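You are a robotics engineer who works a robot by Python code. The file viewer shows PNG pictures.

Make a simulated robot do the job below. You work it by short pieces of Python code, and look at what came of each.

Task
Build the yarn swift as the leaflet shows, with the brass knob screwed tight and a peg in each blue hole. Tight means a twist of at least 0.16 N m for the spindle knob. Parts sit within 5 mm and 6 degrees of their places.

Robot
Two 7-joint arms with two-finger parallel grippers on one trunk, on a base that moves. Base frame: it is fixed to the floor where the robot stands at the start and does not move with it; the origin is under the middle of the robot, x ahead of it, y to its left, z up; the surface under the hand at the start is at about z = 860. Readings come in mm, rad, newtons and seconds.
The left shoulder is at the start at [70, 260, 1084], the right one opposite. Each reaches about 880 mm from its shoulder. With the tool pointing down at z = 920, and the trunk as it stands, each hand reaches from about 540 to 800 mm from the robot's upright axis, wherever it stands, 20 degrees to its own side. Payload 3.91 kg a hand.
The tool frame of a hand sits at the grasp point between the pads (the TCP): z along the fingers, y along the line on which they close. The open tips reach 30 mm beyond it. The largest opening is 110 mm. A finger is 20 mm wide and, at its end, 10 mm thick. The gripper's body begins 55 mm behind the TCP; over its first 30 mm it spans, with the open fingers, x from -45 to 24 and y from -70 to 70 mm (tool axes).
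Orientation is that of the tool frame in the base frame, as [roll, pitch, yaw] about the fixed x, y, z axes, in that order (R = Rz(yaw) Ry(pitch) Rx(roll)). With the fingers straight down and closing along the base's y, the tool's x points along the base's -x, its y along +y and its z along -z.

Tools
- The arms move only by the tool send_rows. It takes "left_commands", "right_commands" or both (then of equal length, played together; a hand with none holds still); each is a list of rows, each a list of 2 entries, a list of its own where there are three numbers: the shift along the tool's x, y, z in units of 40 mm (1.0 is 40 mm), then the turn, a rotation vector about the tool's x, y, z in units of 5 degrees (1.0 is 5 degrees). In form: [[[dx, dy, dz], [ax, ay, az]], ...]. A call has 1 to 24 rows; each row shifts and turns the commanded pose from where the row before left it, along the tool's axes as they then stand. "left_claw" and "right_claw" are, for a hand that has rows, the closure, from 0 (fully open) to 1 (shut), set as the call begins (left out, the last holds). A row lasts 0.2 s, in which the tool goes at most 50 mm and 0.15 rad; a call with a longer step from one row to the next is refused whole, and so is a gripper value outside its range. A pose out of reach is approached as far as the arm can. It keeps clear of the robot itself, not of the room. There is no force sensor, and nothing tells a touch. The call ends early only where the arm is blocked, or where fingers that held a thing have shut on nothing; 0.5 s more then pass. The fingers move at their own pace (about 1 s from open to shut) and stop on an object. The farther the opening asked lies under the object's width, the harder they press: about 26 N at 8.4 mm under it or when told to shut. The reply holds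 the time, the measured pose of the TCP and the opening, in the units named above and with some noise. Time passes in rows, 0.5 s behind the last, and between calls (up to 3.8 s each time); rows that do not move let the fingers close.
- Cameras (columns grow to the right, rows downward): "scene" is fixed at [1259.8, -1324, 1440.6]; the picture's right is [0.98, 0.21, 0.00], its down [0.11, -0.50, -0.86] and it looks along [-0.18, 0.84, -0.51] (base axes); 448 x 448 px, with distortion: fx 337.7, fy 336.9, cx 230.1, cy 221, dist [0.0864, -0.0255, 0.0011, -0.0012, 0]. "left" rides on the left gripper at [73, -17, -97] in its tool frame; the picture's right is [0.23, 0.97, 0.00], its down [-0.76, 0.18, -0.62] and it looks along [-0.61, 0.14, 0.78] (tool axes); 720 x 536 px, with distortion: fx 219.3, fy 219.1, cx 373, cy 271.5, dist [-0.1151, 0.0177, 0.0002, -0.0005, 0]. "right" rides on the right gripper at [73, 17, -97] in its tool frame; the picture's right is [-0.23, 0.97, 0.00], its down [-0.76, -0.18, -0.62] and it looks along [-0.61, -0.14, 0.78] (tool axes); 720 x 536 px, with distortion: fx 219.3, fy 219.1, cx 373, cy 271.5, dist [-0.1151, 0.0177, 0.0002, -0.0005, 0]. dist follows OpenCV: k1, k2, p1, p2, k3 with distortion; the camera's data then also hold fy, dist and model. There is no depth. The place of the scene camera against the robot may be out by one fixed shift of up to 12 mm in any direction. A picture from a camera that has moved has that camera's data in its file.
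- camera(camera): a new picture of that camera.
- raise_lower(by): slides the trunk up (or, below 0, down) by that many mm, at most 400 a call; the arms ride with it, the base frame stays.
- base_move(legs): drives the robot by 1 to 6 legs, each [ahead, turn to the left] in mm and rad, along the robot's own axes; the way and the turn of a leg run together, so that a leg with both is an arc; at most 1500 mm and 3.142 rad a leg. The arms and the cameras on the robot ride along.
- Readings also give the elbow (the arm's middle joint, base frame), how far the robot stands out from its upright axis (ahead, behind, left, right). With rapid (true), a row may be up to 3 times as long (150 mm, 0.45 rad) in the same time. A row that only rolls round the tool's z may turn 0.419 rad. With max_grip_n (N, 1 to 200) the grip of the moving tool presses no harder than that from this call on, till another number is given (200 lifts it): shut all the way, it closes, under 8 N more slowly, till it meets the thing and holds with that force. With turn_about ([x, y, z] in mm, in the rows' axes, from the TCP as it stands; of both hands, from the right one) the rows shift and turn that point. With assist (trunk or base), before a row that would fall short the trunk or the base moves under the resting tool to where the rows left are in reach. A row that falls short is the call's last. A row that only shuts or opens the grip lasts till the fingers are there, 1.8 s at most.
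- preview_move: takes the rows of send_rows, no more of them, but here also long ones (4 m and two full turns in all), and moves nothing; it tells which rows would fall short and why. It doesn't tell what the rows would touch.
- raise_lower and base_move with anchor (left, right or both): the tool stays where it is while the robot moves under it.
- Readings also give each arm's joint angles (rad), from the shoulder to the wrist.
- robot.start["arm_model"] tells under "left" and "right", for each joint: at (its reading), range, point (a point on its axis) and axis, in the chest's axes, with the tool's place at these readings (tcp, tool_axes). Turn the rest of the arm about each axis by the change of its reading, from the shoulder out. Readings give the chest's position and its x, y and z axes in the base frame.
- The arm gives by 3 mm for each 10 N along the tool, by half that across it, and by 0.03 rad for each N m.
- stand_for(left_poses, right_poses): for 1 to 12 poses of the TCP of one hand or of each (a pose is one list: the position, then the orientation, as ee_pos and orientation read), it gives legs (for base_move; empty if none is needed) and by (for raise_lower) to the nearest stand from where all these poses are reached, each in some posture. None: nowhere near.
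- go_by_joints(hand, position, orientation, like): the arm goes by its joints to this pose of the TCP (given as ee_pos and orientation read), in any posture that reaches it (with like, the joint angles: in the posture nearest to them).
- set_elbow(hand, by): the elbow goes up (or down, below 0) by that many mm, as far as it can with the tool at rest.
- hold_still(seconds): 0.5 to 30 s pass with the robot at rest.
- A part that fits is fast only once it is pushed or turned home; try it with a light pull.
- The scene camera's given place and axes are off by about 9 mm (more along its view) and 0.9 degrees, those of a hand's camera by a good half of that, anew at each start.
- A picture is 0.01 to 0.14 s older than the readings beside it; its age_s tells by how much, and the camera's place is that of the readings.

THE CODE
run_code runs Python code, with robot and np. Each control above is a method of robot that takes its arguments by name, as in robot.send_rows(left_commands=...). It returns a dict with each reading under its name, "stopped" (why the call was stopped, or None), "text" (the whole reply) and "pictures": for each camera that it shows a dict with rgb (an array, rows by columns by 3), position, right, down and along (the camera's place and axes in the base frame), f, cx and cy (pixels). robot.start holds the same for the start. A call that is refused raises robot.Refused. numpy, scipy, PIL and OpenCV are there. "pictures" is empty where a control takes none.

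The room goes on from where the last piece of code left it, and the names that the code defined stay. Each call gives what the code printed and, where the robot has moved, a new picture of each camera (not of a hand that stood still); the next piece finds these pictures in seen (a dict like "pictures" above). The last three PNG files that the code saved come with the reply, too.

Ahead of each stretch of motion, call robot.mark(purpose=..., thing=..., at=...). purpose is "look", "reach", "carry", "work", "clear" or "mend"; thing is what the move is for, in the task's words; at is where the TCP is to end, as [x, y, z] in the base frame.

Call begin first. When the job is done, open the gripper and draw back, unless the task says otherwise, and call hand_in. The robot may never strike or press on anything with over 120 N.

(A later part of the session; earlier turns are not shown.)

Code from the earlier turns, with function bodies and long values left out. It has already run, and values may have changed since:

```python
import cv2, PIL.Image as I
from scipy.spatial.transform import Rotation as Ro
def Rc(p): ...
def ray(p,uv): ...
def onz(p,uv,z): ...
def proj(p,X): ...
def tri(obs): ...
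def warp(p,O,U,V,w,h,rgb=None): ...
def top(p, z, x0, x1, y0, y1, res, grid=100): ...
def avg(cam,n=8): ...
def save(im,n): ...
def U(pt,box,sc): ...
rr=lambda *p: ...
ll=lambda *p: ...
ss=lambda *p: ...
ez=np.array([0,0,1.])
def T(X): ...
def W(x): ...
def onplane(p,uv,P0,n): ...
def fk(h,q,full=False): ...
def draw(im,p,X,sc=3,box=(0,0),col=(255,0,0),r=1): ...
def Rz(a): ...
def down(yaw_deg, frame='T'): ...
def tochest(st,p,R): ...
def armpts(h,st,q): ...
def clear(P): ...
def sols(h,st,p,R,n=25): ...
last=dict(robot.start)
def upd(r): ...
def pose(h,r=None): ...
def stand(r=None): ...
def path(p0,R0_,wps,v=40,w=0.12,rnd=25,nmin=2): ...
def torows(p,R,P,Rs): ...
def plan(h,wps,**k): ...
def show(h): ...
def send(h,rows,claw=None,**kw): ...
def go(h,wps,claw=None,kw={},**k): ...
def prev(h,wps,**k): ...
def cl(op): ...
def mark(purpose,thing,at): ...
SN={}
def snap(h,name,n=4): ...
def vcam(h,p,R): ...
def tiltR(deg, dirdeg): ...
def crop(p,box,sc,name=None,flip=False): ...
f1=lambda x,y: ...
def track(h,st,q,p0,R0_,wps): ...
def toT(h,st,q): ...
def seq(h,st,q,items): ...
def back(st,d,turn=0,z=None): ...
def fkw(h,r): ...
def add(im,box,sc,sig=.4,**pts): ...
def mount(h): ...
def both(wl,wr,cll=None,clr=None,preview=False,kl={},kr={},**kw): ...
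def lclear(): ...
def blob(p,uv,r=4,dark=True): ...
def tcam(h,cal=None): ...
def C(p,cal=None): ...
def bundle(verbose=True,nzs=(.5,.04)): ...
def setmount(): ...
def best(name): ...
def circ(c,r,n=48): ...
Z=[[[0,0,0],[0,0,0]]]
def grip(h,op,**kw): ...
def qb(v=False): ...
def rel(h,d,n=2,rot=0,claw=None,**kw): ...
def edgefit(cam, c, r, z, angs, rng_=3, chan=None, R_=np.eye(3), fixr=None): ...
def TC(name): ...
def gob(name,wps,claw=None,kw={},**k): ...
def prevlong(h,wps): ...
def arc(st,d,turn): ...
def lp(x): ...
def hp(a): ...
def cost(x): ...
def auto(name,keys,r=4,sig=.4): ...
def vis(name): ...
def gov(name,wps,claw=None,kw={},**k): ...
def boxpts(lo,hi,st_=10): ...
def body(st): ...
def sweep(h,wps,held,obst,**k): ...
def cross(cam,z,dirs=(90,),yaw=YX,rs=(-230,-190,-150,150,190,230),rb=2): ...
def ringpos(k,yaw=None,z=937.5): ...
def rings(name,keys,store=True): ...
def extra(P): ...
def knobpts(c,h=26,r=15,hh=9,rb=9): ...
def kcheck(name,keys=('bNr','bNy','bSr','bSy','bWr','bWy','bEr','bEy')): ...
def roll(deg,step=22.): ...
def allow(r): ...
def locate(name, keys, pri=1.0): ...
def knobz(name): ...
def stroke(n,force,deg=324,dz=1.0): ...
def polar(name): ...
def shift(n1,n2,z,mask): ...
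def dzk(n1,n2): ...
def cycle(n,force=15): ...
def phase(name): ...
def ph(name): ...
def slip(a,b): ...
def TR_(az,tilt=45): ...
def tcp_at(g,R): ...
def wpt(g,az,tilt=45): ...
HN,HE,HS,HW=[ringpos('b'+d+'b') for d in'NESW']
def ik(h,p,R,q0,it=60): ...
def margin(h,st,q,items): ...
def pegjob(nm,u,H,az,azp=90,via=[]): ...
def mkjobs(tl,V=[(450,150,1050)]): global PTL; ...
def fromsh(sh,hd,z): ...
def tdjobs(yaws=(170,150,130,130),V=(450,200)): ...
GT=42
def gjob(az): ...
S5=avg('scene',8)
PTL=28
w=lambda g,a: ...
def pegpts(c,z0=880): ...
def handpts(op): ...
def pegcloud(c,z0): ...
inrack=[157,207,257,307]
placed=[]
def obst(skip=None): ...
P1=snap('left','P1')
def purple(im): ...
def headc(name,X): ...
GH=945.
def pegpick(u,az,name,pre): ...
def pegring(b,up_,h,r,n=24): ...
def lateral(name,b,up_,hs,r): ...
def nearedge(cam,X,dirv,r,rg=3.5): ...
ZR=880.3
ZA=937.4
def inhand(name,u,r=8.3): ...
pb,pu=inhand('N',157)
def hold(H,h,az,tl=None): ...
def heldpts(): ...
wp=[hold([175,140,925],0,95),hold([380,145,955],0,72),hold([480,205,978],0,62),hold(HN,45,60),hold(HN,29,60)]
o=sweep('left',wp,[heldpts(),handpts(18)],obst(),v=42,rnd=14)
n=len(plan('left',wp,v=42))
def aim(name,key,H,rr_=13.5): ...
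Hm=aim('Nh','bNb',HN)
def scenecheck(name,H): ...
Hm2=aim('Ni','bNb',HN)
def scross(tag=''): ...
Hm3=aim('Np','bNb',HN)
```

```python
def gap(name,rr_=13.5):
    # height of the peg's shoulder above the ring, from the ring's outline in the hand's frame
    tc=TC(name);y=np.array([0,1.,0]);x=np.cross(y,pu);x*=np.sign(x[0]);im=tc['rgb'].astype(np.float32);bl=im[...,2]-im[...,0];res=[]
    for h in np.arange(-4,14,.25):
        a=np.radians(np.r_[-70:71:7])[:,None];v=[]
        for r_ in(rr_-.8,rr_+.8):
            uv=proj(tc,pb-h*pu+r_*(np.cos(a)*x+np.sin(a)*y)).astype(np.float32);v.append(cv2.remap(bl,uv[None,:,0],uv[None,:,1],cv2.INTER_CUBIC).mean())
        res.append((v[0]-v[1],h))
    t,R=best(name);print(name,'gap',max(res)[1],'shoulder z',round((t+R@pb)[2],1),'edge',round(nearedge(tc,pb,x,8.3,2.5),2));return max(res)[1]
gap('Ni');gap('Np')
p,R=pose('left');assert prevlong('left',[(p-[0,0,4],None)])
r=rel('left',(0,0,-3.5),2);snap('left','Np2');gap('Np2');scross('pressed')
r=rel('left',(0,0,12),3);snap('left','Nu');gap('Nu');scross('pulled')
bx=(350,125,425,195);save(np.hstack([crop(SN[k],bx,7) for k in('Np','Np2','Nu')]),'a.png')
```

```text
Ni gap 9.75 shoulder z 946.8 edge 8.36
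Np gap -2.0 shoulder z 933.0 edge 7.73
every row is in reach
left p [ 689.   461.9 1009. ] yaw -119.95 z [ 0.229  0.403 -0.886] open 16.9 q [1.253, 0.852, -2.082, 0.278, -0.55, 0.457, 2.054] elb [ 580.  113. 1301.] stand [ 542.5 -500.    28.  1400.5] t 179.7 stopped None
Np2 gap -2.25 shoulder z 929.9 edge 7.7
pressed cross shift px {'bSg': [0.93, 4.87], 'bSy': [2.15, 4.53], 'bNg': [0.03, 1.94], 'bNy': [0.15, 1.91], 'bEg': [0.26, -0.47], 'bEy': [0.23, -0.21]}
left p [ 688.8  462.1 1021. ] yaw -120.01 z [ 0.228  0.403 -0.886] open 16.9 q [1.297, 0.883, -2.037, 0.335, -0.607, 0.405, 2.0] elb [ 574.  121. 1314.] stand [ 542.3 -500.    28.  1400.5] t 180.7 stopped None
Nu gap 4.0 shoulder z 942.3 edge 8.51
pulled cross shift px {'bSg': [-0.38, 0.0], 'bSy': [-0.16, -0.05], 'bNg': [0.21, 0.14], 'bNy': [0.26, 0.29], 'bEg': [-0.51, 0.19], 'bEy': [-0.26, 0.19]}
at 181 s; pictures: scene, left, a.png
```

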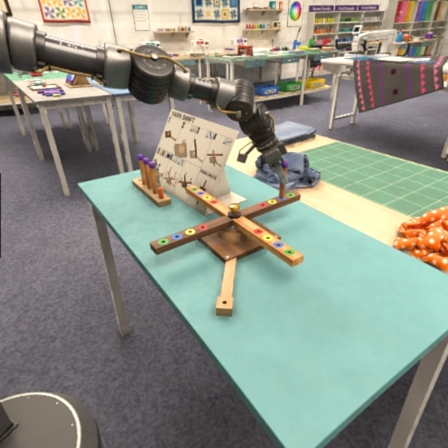

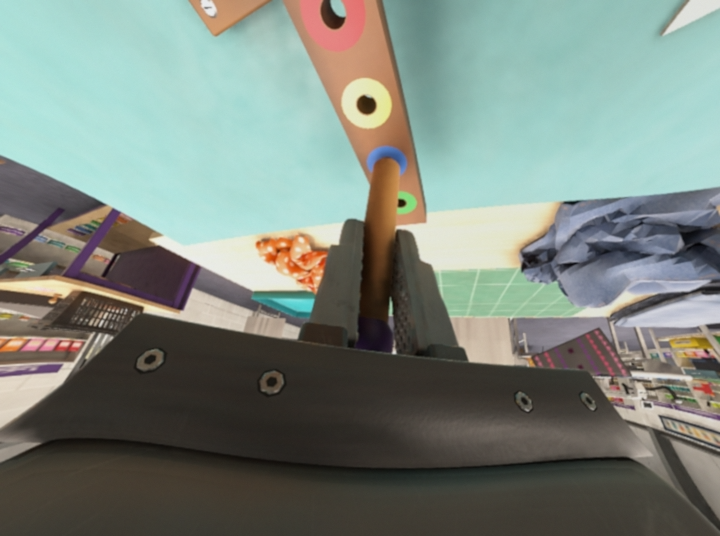

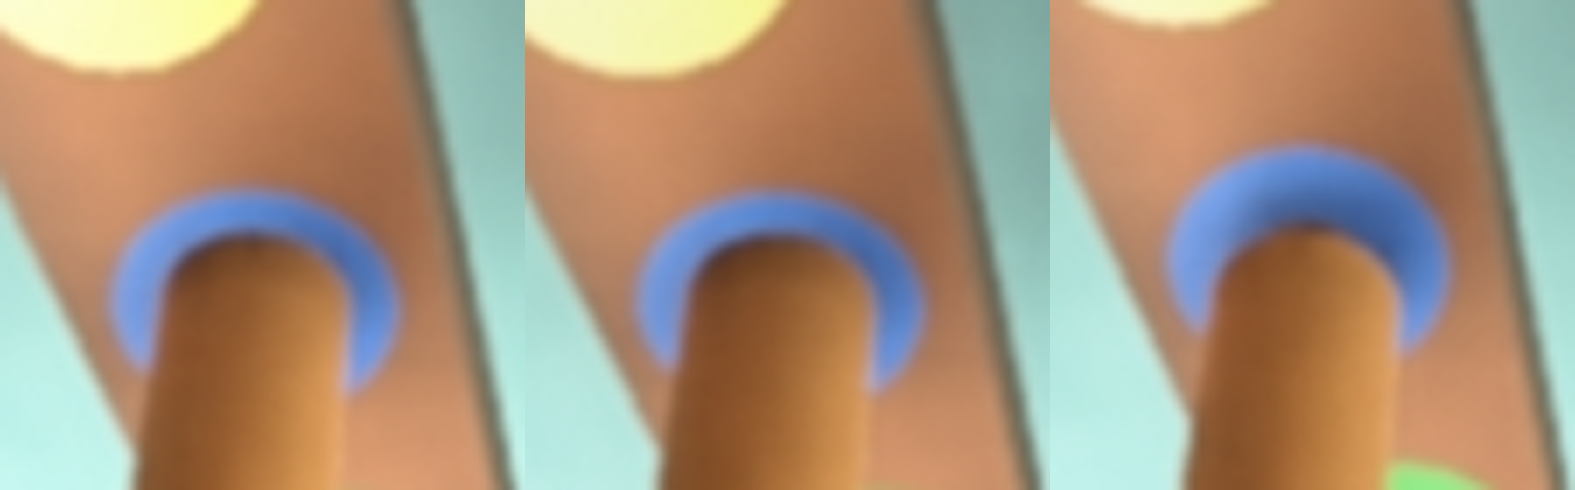

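```python
mark('carry','peg',hold(Hm2,0,60)[0])
r=rel('left',(0,0,-8),3);snap('left','Ns');gap('Ns');scross('seated')
placed.append(np.array([693.5,467,ZA]))
GZH=901.
def gw(g,az,tl=GT): return wpt(g,az,tl)
for az in(60,70,80):
    dv=np.array([np.cos(np.radians(az)),np.sin(np.radians(az)),0]);G0=np.array([359.5,195.5,GZH])
    wp=[w((668,424,1050),60),wpt((500,210,1050),62,34),gw(G0-62*dv+[20,0,85],az),gw(G0-36*dv+[0,0,32],az)]
    print(az,len(plan('left',wp,v=42)));sweep('left',wp,[handpts(40)],obst(),v=42,rnd=14)
    sweep('left',wp+[gw(G0,az)],[handpts(40)],{k:v for k,v in obst().items() if k!='set0'},v=42,rnd=14)
    prevlong('left',wp+[gw(G0,az),gw(G0+[0,0,35],az),gw((400,170,990),az),gw((500,190,1000),az),gw((800,170,1000),az),gw((931,82,960),az),gw((931,82,900),az)])
bx=(0,40,200,200);im=crop(P1,bx,6)
draw(im,C('P1'),np.r_[circ([359.5,195.5,880.3],8.3,20),circ([359.5,195.5,916],9,20)],6,bx);save(im,'a.png')
ims=[]
for nm,hw in(('R1',22),('L1',10),('L15',30)):
    X=np.array([358.5,196,1009.]);uv=proj(C(nm),X).round().astype(int);uv[0]=min(uv[0],720-hw);bx=(uv[0]-hw,uv[1]-hw,uv[0]+hw,uv[1]+hw);s_=220/hw;im=crop(SN[nm],bx,s_)
    a=np.linspace(0,2*np.pi,24);draw(im,C(nm),X+11*np.c_[np.cos(a),0*a,np.sin(a)],s_,bx,r=2);ims.append(im)
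save(np.hstack(ims),'b.png')
```

```text
left p [ 690.5  460.8 1012.8] yaw -119.95 z [ 0.228  0.405 -0.886] open 16.9 q [1.267, 0.86, -2.054, 0.291, -0.579, 0.436, 2.023] elb [ 579.  115. 1309.] stand [ 543.  -500.2   28.  1400.5] t 181.6 stopped None
Ns gap -2.0 shoulder z 933.7 edge 7.61
seated cross shift px {'bSg': [-0.24, -0.88], 'bSy': [-0.13, -0.58], 'bNg': [-0.08, 0.88], 'bNy': [0.06, 0.73], 'bEg': [-0.42, 0.18], 'bEy': [-0.32, 0.19]}
60 15
{'leaf': [41], 'cross': [46], 'guide': [4], 'rack': [37], 'p207': [51], 'p257': [13], 'p307': [5], 'set0': [10]}
{'leaf': [41], 'cross': [46], 'guide': [4], 'rack': [5], 'p207': [51], 'p257': [7], 'p307': [1]}
left hand would fall short: row 9, 10, 11 (row 9: joint 2, 3 at its end (1 is at the shoulder); short by 169.0 mm and 0.0 rad; another posture of the arm reaches the last pose; with assist the robot looks for a place from which the rows are in reach)
70 15
{'leaf': [41], 'cross': [46], 'guide': [10], 'rack': [37], 'p207': [63], 'p257': [30], 'p307': [10], 'set0': [10]}
{'leaf': [41], 'cross': [46], 'guide': [9], 'rack': [6], 'p207': [62], 'p257': [16], 'p307': [5]}
left hand would fall short: row 9, 10, 11 (row 9: joint 2, 3 at its end (1 is at the shoulder); short by 193.0 mm and 0.0 rad; another posture of the arm reaches the last pose; with assist the robot looks for a place from which the rows are in reach)
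80 15
{'leaf': [41], 'cross': [46], 'guide': [17], 'rack': [38], 'p207': [78], 'p257': [47], 'p307': [15], 'set0': [10]}
{'leaf': [41], 'cross': [46], 'guide': [9], 'rack': [6], 'p207': [69], 'p257': [25], 'p307': [7]}
left hand would fall short: row 9, 10, 11 (row 9: joint 5, 7 at its end (1 is at the shoulder); short by 169.0 mm and 0.0 rad; another posture of the arm reaches the last pose; with assist the robot looks for a place from which the rows are in reach)
at 182 s; pictures: scene, left, a.png, b.png
```

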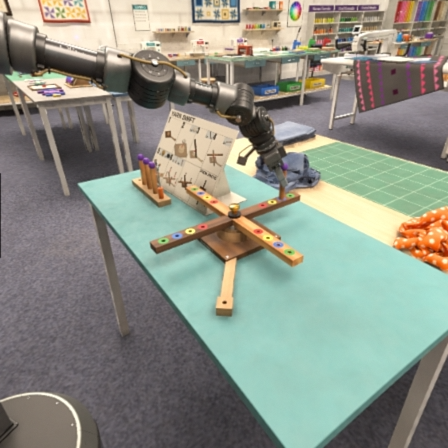

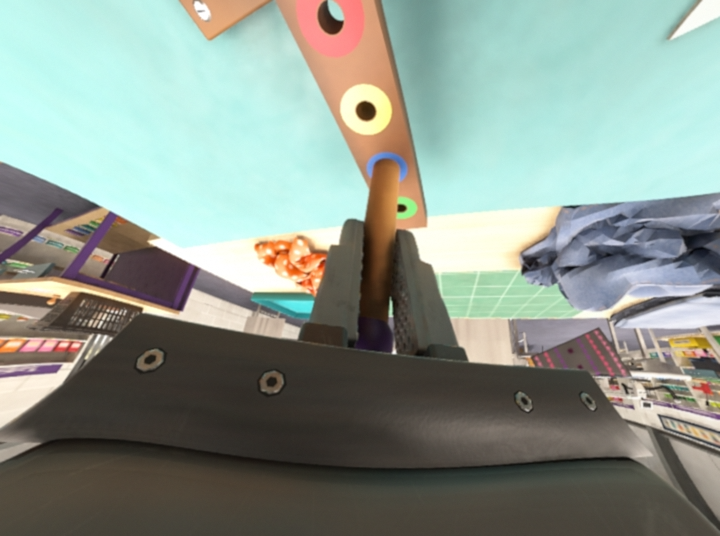

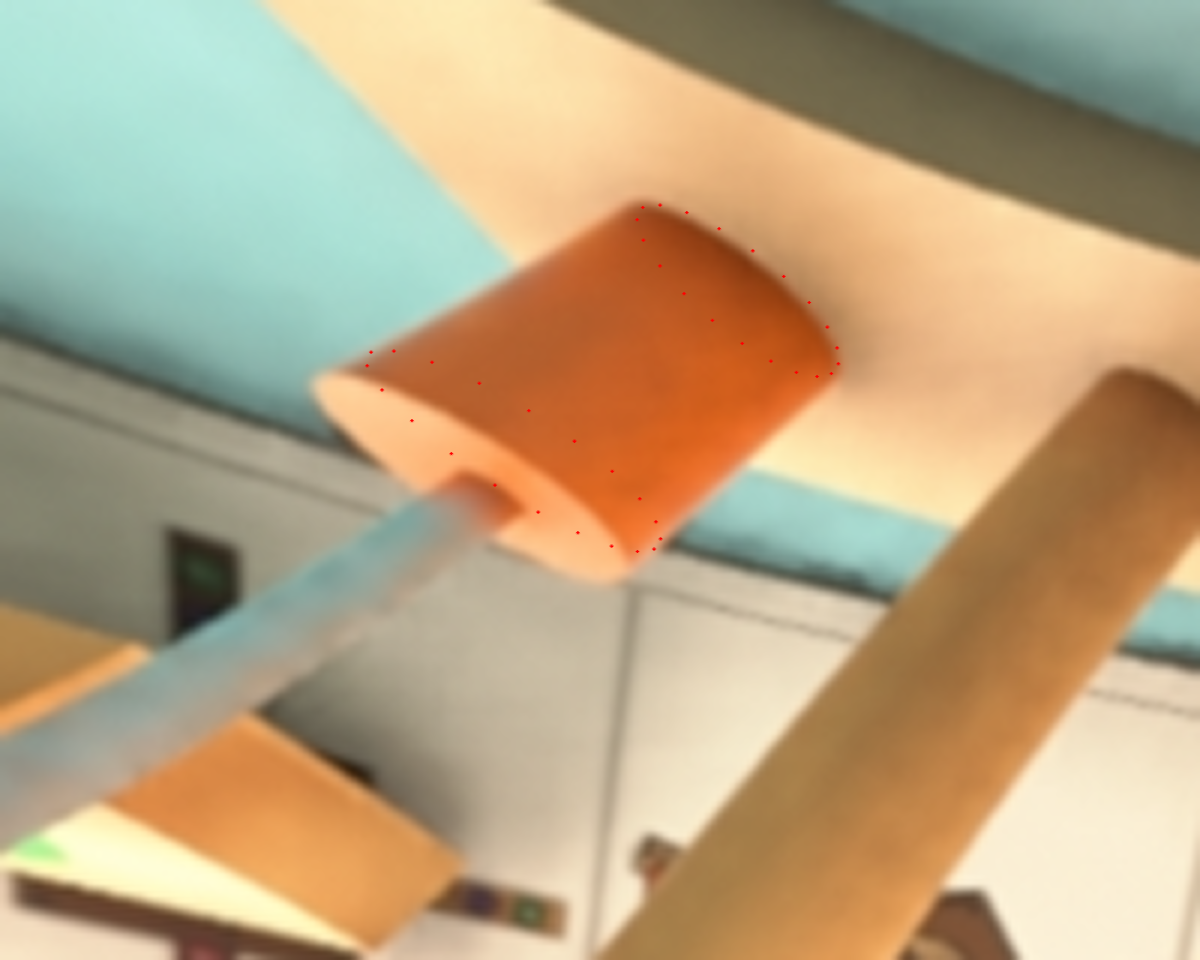

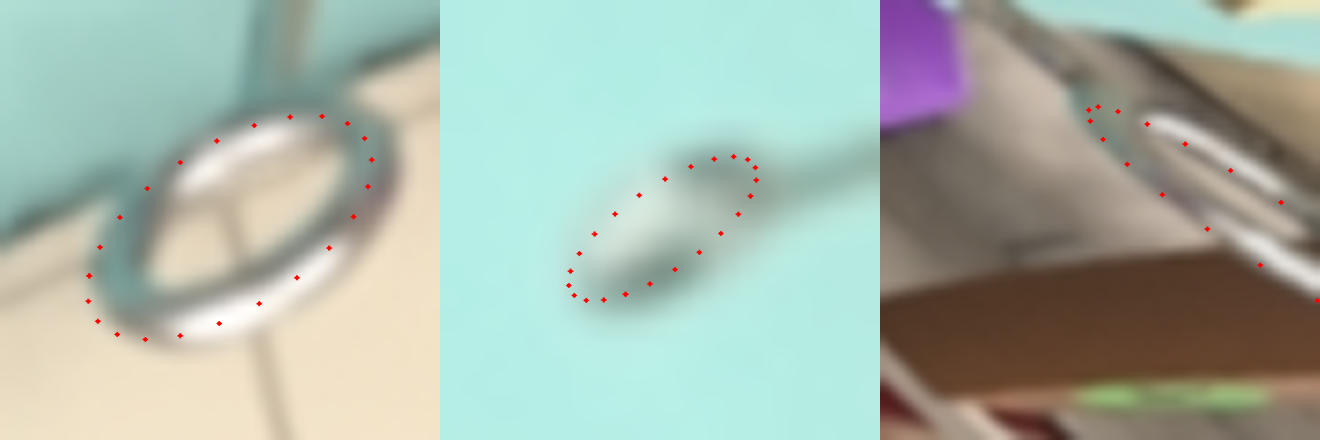

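```python
def pre(u,az): return w((u+2-33*np.cos(np.radians(az)),195.3-33*np.sin(np.radians(az)),975),az)
wp=[w((668,424,1050),60),w((480,205,1062),62),w((340,150,1055),80),w((240,145,1020),93),pre(207,95)]
o=sweep('left',wp,[handpts(40)],obst(),v=44,rnd=16);n=len(plan('left',wp,v=44));print(n)
rest=[w((209,195.3,945),95),w((209,195.3,982),95),w((225,140,990),92),w((380,145,1020),72),w((480,205,1042),60),w((700,200,1050),40),w((887,281,1040),35),w((887,281,998),35)]
assert n<=22 and min(v[0] for v in o.values())>=9 and prevlong('left',wp+rest)
mark('reach','peg',rest[0][0])
p,R=best('Ns');r=send('left',Z*2+torows(p,R,*path(p,R,wp,v=44,rnd=16)),cl(40))
snap('left','P2');print(wp[-1][0],best('P2')[0]);S=scross('free');crop(S,(140,140,320,280),6,'b.png')
def basefit(name,u):
    c=C(name);a=np.degrees(np.arctan2(*(c['position'][:2]-[u+2,195.3])[::-1]));e=edgefit(c,[u+2,195.3],8.3,ZR,a+np.r_[-60:61:10],3.5,fixr=8.3);print('base',e);return e[0]
B=basefit('P2',207)
```

```text
{'leaf': [40], 'cross': [47], 'guide': [22], 'rack': [80], 'p207': [16], 'p257': [12], 'p307': [31], 'set0': [11]}
17
every row is in reach
left p [212.6 154.6 989.8] yaw -84.71 z [-0.038  0.469 -0.882] open 40.1 q [1.522, 2.379, -2.311, 1.84, -0.36, -0.386, 2.009] elb [ 124. -110. 1391.] stand [ 543.4 -499.2   28.  1399.4] t 186.9 stopped None
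[212.613 154.007 990.893] [213.195 154.058 989.652]
free cross shift px {'bSg': [-0.13, 0.0], 'bSy': [-0.09, -0.03], 'bNg': [0.07, 0.09], 'bNy': [0.02, -0.05], 'bEg': [-0.57, 0.24], 'bEy': [-0.3, 0.19]}
base (array([210.387, 195.25 , 880.3  ]), 8.3, np.float64(0.1162366763253555))
at 187 s; pictures: scene, left, b.png
```

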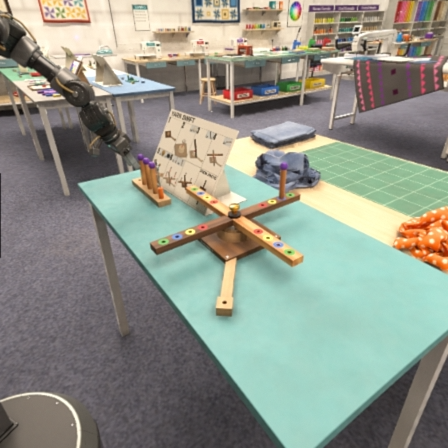

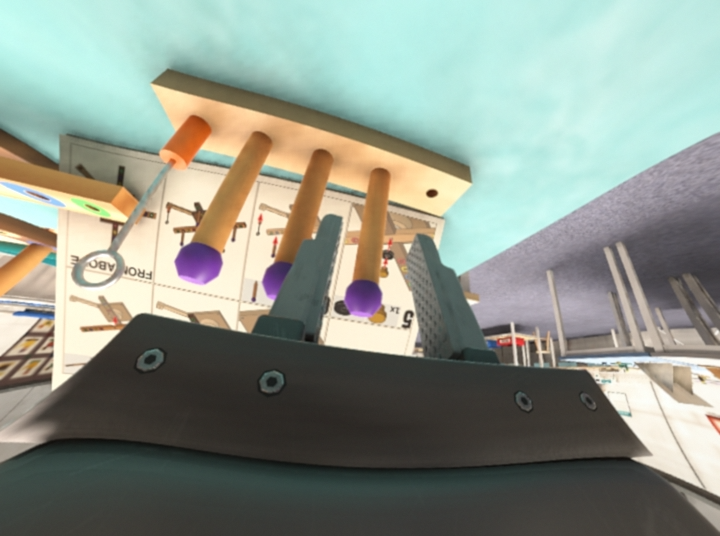

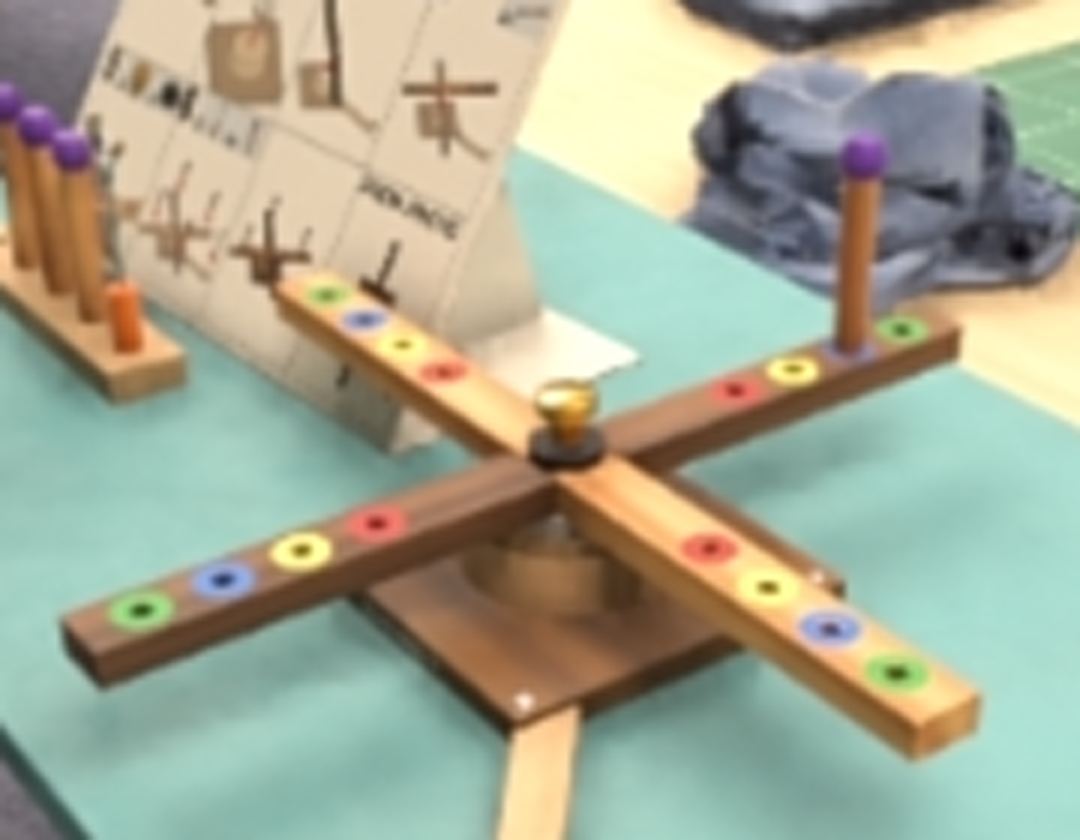

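```python
def take(u,az,name,prename,H,azH):
    B=basefit(prename,u);g=np.r_[.5*(B[:2]+[u+2.5,195.3]),GH]
    r=gov(prename,[w(g,az)],v=14);snap('left',name+'o',2);t,R=vis(name+'o');B=basefit(name+'o',u);off=R.T@(np.r_[B[:2],GH]-t);print('off',off)
    assert abs(off[1])<3 and not r['stopped']
    r=grip('left',0,max_grip_n=16);assert 14<last['left_opening']<20
    snap('left',name+'g');mark('carry','peg',w((H[0],H[1],1002),azH)[0])
    r=rel('left',(0,0,32),3);snap('left',name+'l');inrack.remove(u);assert not r['stopped']
    return inhand(name,u)
HE=np.array([887.2,280.2,ZA])
pb,pu=take(207,95,'E','P2',HE,35)
wp=[hold([222,140,925],0,92),hold([380,145,955],0,72),hold([480,205,978],0,60),hold([700,205,985],0,42),hold(HE,45,35),hold(HE,28,35)]
o=sweep('left',wp,[heldpts(),handpts(18)],obst(),v=42,rnd=14);n=len(plan('left',wp,v=42));print(n)
assert n<=24 and min(min(v) for v in o.values())>=9 and prevlong('left',wp+[hold(HE,-6,35)])
r=gov('El',wp,v=42,rnd=14)
Hm=aim('Eh','bEb',HE);scenecheck('Eh',Hm)
```

```text
base (array([210.387, 195.25 , 880.3  ]), 8.3, np.float64(0.1162366763253555))
left p [207.4 190.5 962.9] yaw -85.17 z [-0.048  0.468 -0.882] open 40.1 q [1.621, 2.292, -2.388, 1.677, -0.354, -0.34, 1.995] elb [ 140.  -80. 1364.] stand [ 543.5 -499.5   28.  1399.5] t 188.4 stopped None
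base (array([208.585, 195.498, 880.3  ]), 8.3, np.float64(0.07576417479546471))
off [ 1.294 -1.006 18.064]
left p [207.9 190.6 962.6] yaw -85.11 z [-0.045  0.467 -0.883] open 17.3 q [1.621, 2.29, -2.388, 1.676, -0.356, -0.342, 1.997] elb [ 138.  -83. 1366.] stand [ 543.7 -499.5   28.  1399.5] t 189.8 stopped None
left p [209.1 189.5 993.7] yaw -85.11 z [-0.045  0.467 -0.883] open 17.3 q [1.525, 2.311, -2.271, 1.745, -0.41, -0.337, 2.039] elb [ 137.  -90. 1389.] stand [ 543.6 -499.4   28.  1399.4] t 190.8 stopped None
base [208.221 195.477 880.3  ] rack hole [209.142 195.92  880.3  ]
shoulder in tool [31.56  -0.653 74.877] axis [-0.47   0.    -0.883] lat [[-0.02, 4.75], [-0.04, 4.76]] near [8.14 8.05] pin near 6.42
{'leaf': [61, 89], 'cross': [12, 69], 'guide': [36, 20], 'rack': [19, 83], 'p257': [26, 10], 'p307': [33, 22], 'set0': [223, 180]}
20
every row is in reach
left p [ 880.   276.1 1049.4] yaw -144.88 z [ 0.389  0.273 -0.88 ] open 17.3 q [1.452, 0.932, -1.819, 1.187, -0.768, -0.127, 1.951] elb [ 564.  129. 1363.] stand [ 545.1 -499.9   28.  1399.8] t 195.6 stopped None
hole [886.41 278.38 937.4 ] 0.17 tip [886.03 277.99 952.66] shoulder h 30.26 axis [-0.004 -0.001  1.   ] err [-0.38 -0.39 15.26] inhand 8.2 [0.12 0.04]
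at 196 s; pictures: scene, left, a.png, b.png
```

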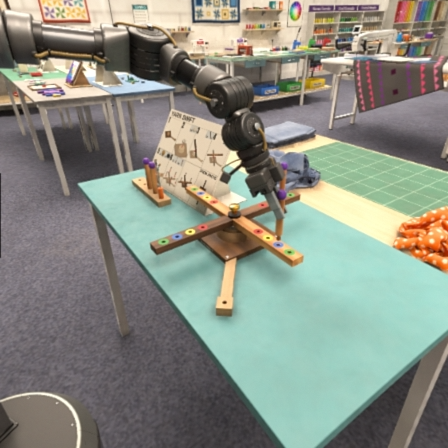

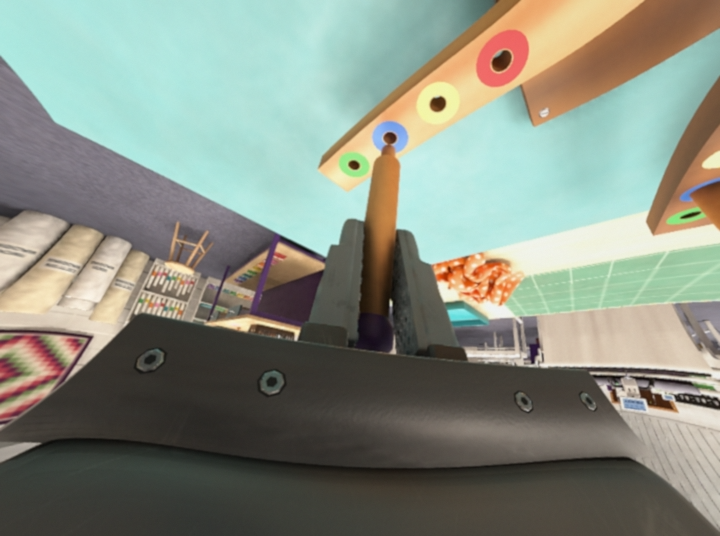

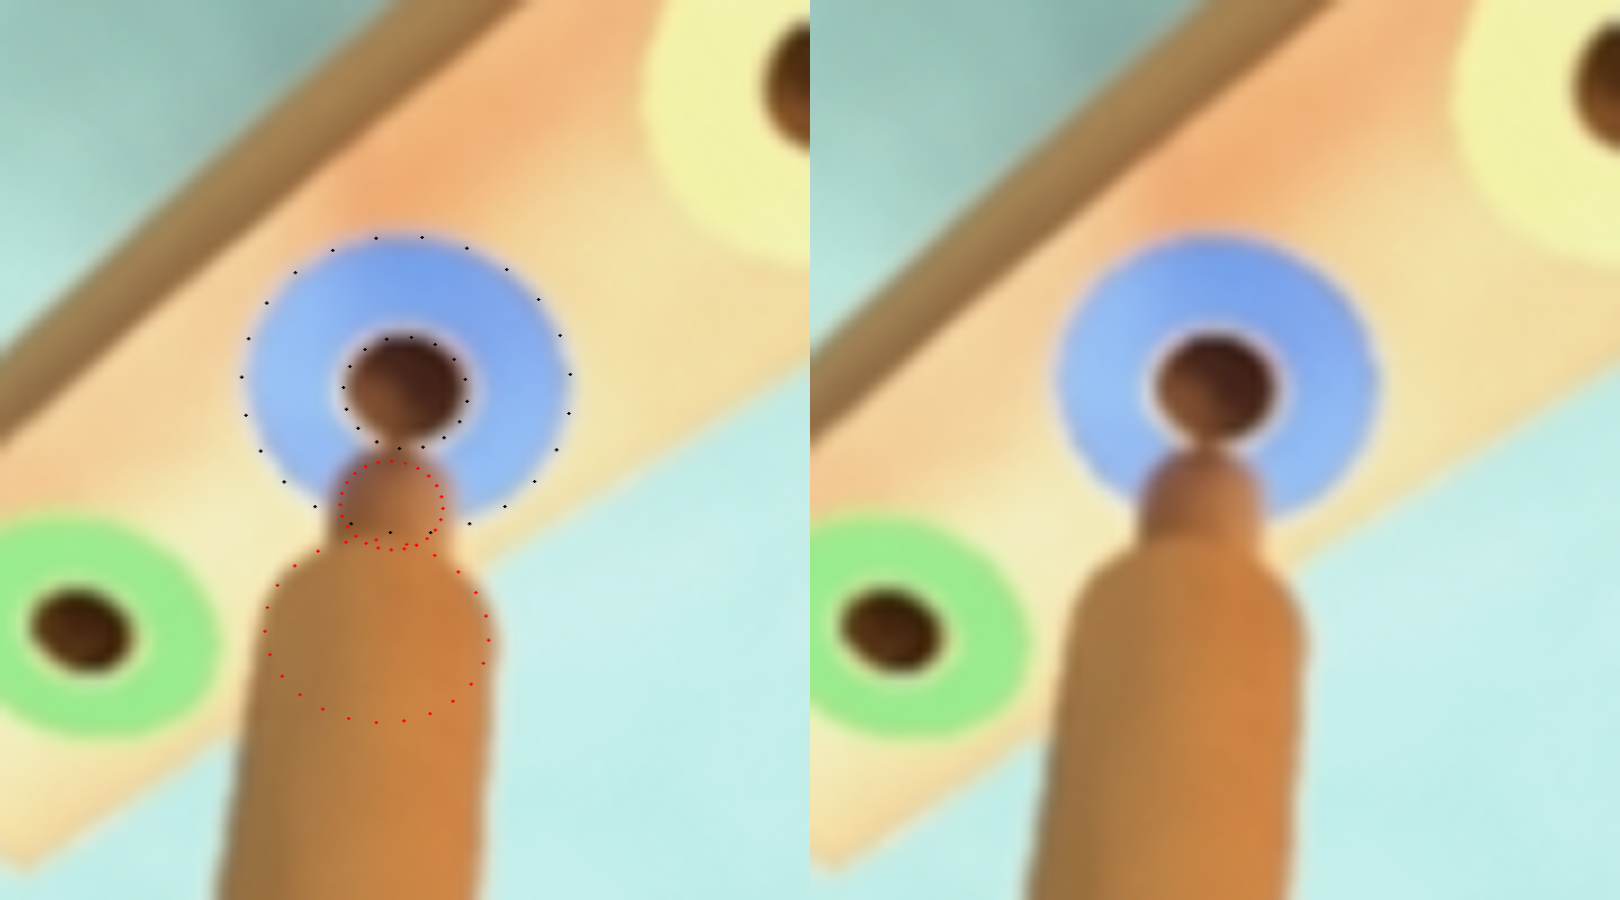

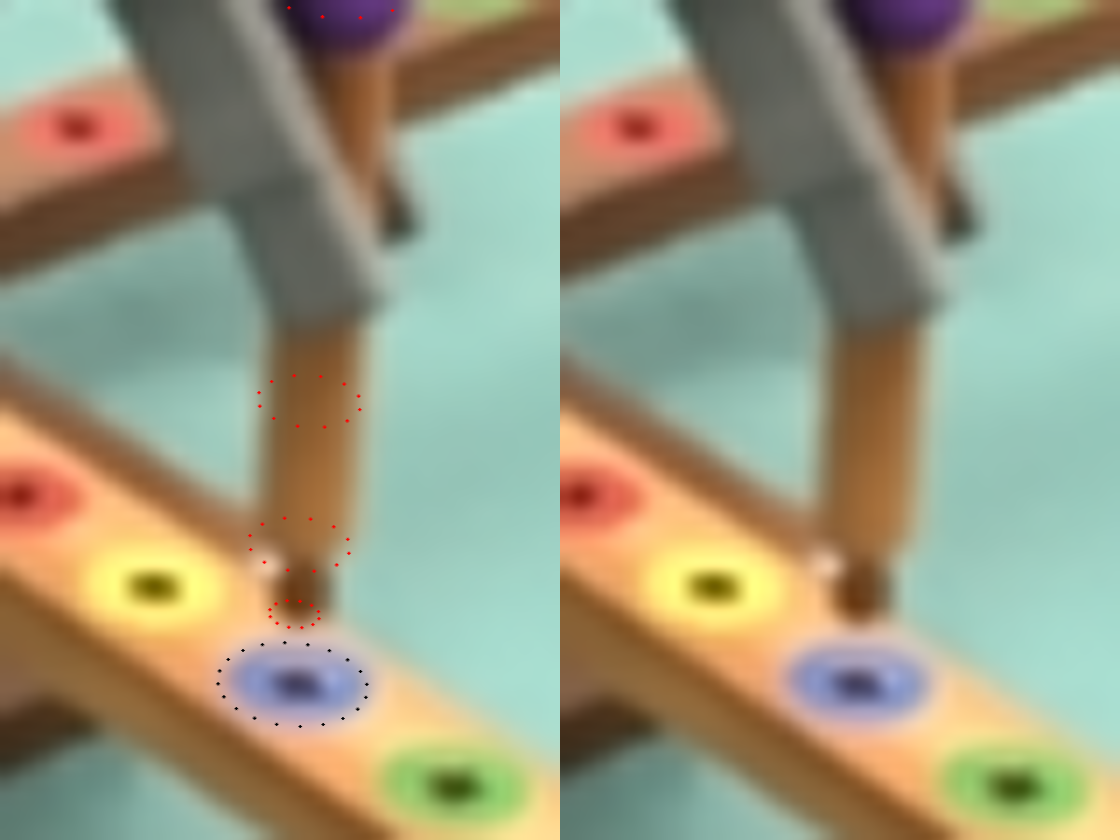

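```python
def insert(name,Hm,H,az,nudge=(0,0),rr_=13.4):
    r=gov(name+'h',[hold(Hm,20,az),hold(Hm,9.5,az)],v=5,rnd=0)
    Hm2=aim(name+'i','',Hm,rr_);g=gap(name+'i',rr_);t,R=best(name+'i');h=(t+R@pb)[2]-H[2]
    if not(g<12.5 and abs(g-h)<3): print('NOT SURE');return False
    mark('work','peg',hold(Hm2,0,az)[0])
    r=rel('left',(*nudge,-(g+h)/2-4),4);snap('left',name+'p');g=gap(name+'p',rr_)
    bx=(350,120,425,195);save(np.hstack([crop(SN[name+k],bx,8) for k in'ip']),'a.png');return g<.6
print(insert('E',Hm,HE,35,(0,1.5)));S=scross()
```

```text
left p [ 880.8  276.5 1027.9] yaw -144.88 z [ 0.387  0.269 -0.882] open 17.3 q [1.405, 0.909, -1.815, 1.14, -0.726, -0.119, 1.936] elb [ 572.  131. 1348.] stand [ 544.5 -499.8   28.  1399.8] t 197.2 stopped None
hole [887.15 279.74 937.4 ] 0.08 tip [887.65 280.27 931.8 ] shoulder h 9.4 axis [-0.004  0.001  1.   ] err [ 0.51  0.52 -5.6 ] inhand 8.45 [0.16 0.04]
Ei gap 10.75 shoulder z 947.1 edge 8.46
left p [ 881.5  277.1 1013.7] yaw -144.83 z [ 0.39   0.269 -0.881] open 17.3 q [1.374, 0.897, -1.813, 1.11, -0.696, -0.112, 1.923] elb [ 575.  126. 1341.] stand [ 544.7 -499.7   28.  1399.8] t 198.4 stopped None
Ep gap -1.25 shoulder z 933.0 edge 8.18
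True
 cross shift px {'bSg': [-0.17, 0.0], 'bSy': [-0.11, -0.03], 'bNg': [0.07, 0.11], 'bNy': [2.63, 1.92], 'bEg': [-0.17, 1.3], 'bEy': [-0.03, 0.9]}
at 198 s; pictures: scene, left, a.png
```

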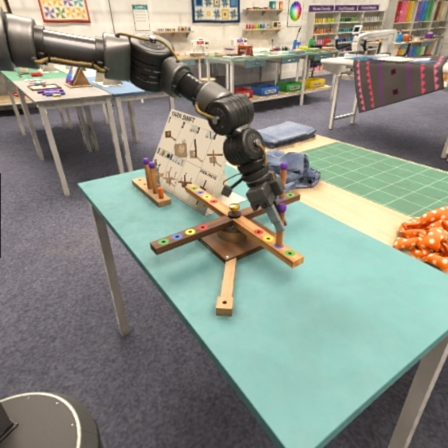

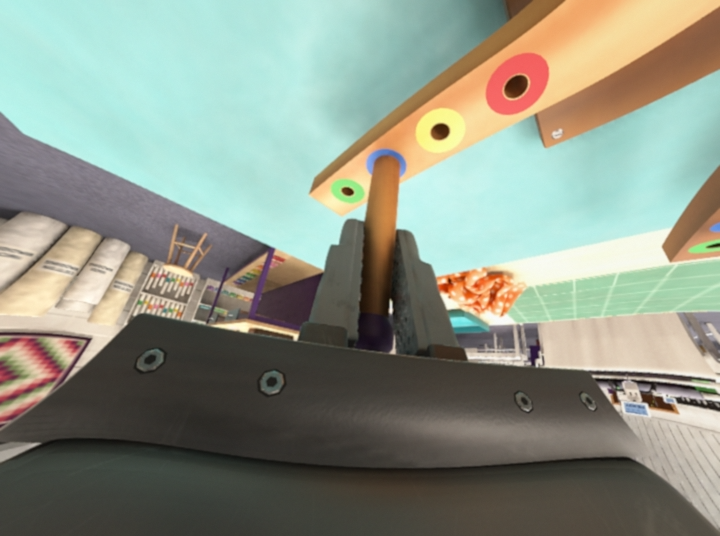

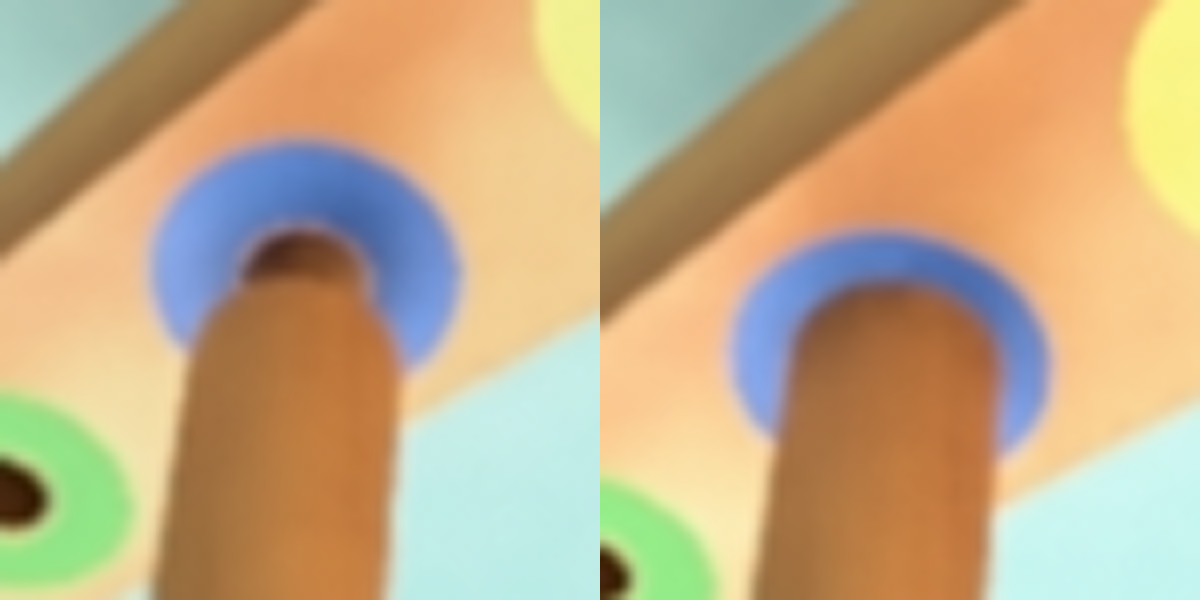

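```python
placed.append(HE.copy())
wp=[w((846,252,1050),35),w((690,215,1062),45),w((480,205,1062),62),w((350,150,1055),80),w((280,145,1020),90),pre(257,92)]
o=sweep('left',wp,[handpts(40)],obst(),v=44,rnd=16);n=len(plan('left',wp,v=44));print(n)
rest=[w((259,195.3,945),92),w((259,195.3,982),92),w((272,140,990),88),w((390,148,1020),72),w((470,215,1042),65),w((507,273,1040),65),w((507,273,996),65)]
assert n<=22 and min(v[0] for v in o.values())>=9 and prevlong('left',wp+rest)
mark('reach','peg',rest[0][0])
p,R=best('Ep');r=send('left',Z*2+torows(p,R,*path(p,R,wp,v=44,rnd=16)),cl(40));assert not r['stopped']
snap('left','P3');print(wp[-1][0],best('P3')[0]);S=scross('free');crop(S,(140,140,320,280),6,'c.png')
HW=np.array([507.3,274,ZA])
pb,pu=take(257,92,'W','P3',HW,65)
wp=[hold([272,140,925],0,88),hold([390,148,955],0,72),hold([470,215,980],0,65),hold(HW,45,65),hold(HW,28,65)]
o=sweep('left',wp,[heldpts(),handpts(18)],obst(),v=36,rnd=12);n=len(plan('left',wp,v=36));print(n)
assert n<=24 and min(min(v) for v in o.values())>=9 and prevlong('left',wp+[hold(HW,-6,65)])
r=gov('Wl',wp,v=36,rnd=12)
Hm=aim('Wh','bWb',HW);scenecheck('Wh',Hm)
```

```text
{'leaf': [116], 'cross': [48], 'guide': [23], 'rack': [81], 'p257': [16], 'p307': [14], 'set0': [181], 'set1': [10]}
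18
every row is in reach
left p [258.2 154.1 995.7] yaw -88.21 z [-0.018  0.468 -0.884] open 40.1 q [1.648, 2.4, -2.246, 1.927, -0.536, -0.496, 1.979] elb [ 126. -119. 1360.] stand [ 544.7 -499.8   28.  1400.2] t 203.4 stopped None
[260.447 153.875 990.893] [259.111 154.294 995.472]
free cross shift px {'bSg': [-0.15, 0.0], 'bSy': [-0.1, -0.02], 'bNg': [0.07, 0.1], 'bNy': [0.05, -0.54], 'bEg': [0.15, -0.03], 'bEy': [0.19, 0.03]}
base (array([259.131, 196.78 , 880.3  ]), 8.3, np.float64(0.08381127943948741))
left p [258.8 189.3 960.6] yaw -88.38 z [-0.017  0.467 -0.884] open 40.1 q [1.759, 2.32, -2.349, 1.759, -0.496, -0.456, 1.936] elb [ 141.  -88. 1332.] stand [ 544.5 -499.9   28.  1400.2] t 204.8 stopped None
base (array([259.276, 195.362, 880.3  ]), 8.3, np.float64(0.0554762651342493))
off [ 0.925  0.993 16.124]
left p [258.1 189.3 960.8] yaw -87.69 z [-0.02   0.472 -0.881] open 17.4 q [1.763, 2.325, -2.349, 1.761, -0.49, -0.463, 1.939] elb [ 138.  -91. 1332.] stand [ 544.5 -500.    28.  1400.2] t 206.6 stopped None
left p [258.6 188.9 992.4] yaw -87.69 z [-0.018  0.472 -0.881] open 17.4 q [1.676, 2.332, -2.238, 1.831, -0.557, -0.457, 2.002] elb [ 135.  -94. 1356.] stand [ 542.8 -499.7   28.  1401.4] t 207.7 stopped None
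base [259.221 196.258 880.3  ] rack hole [258.506 196.703 880.3  ]
shoulder in tool [31.487 -0.418 74.929] axis [-0.473  0.    -0.881] lat [[-0.08, 4.73], [-0.11, 4.69]] near [8.16 8.67] pin near 5.71
{'leaf': [35, 56], 'cross': [12, 77], 'guide': [37, 21], 'rack': [17, 82], 'p307': [26, 10], 'set0': [245, 236], 'set1': [356, 317]}
12
every row is in reach
left p [ 504.4  266.6 1046.2] yaw -115.14 z [ 0.197  0.426 -0.883] open 17.4 q [1.583, 1.794, -2.037, 1.84, -0.719, -0.407, 2.122] elb [ 257.   66. 1386.] stand [ 542.6 -500.    28.  1401.4] t 210.7 stopped None
hole [507.21 271.47 937.4 ] 0.25 tip [507.1  273.07 948.19] shoulder h 25.79 axis [0.005 0.    1.   ] err [-0.11  1.6  10.79] inhand 8.15 [-0.09 -0.2 ]
at 211 s; pictures: scene, left, c.png, a.png, b.png
```

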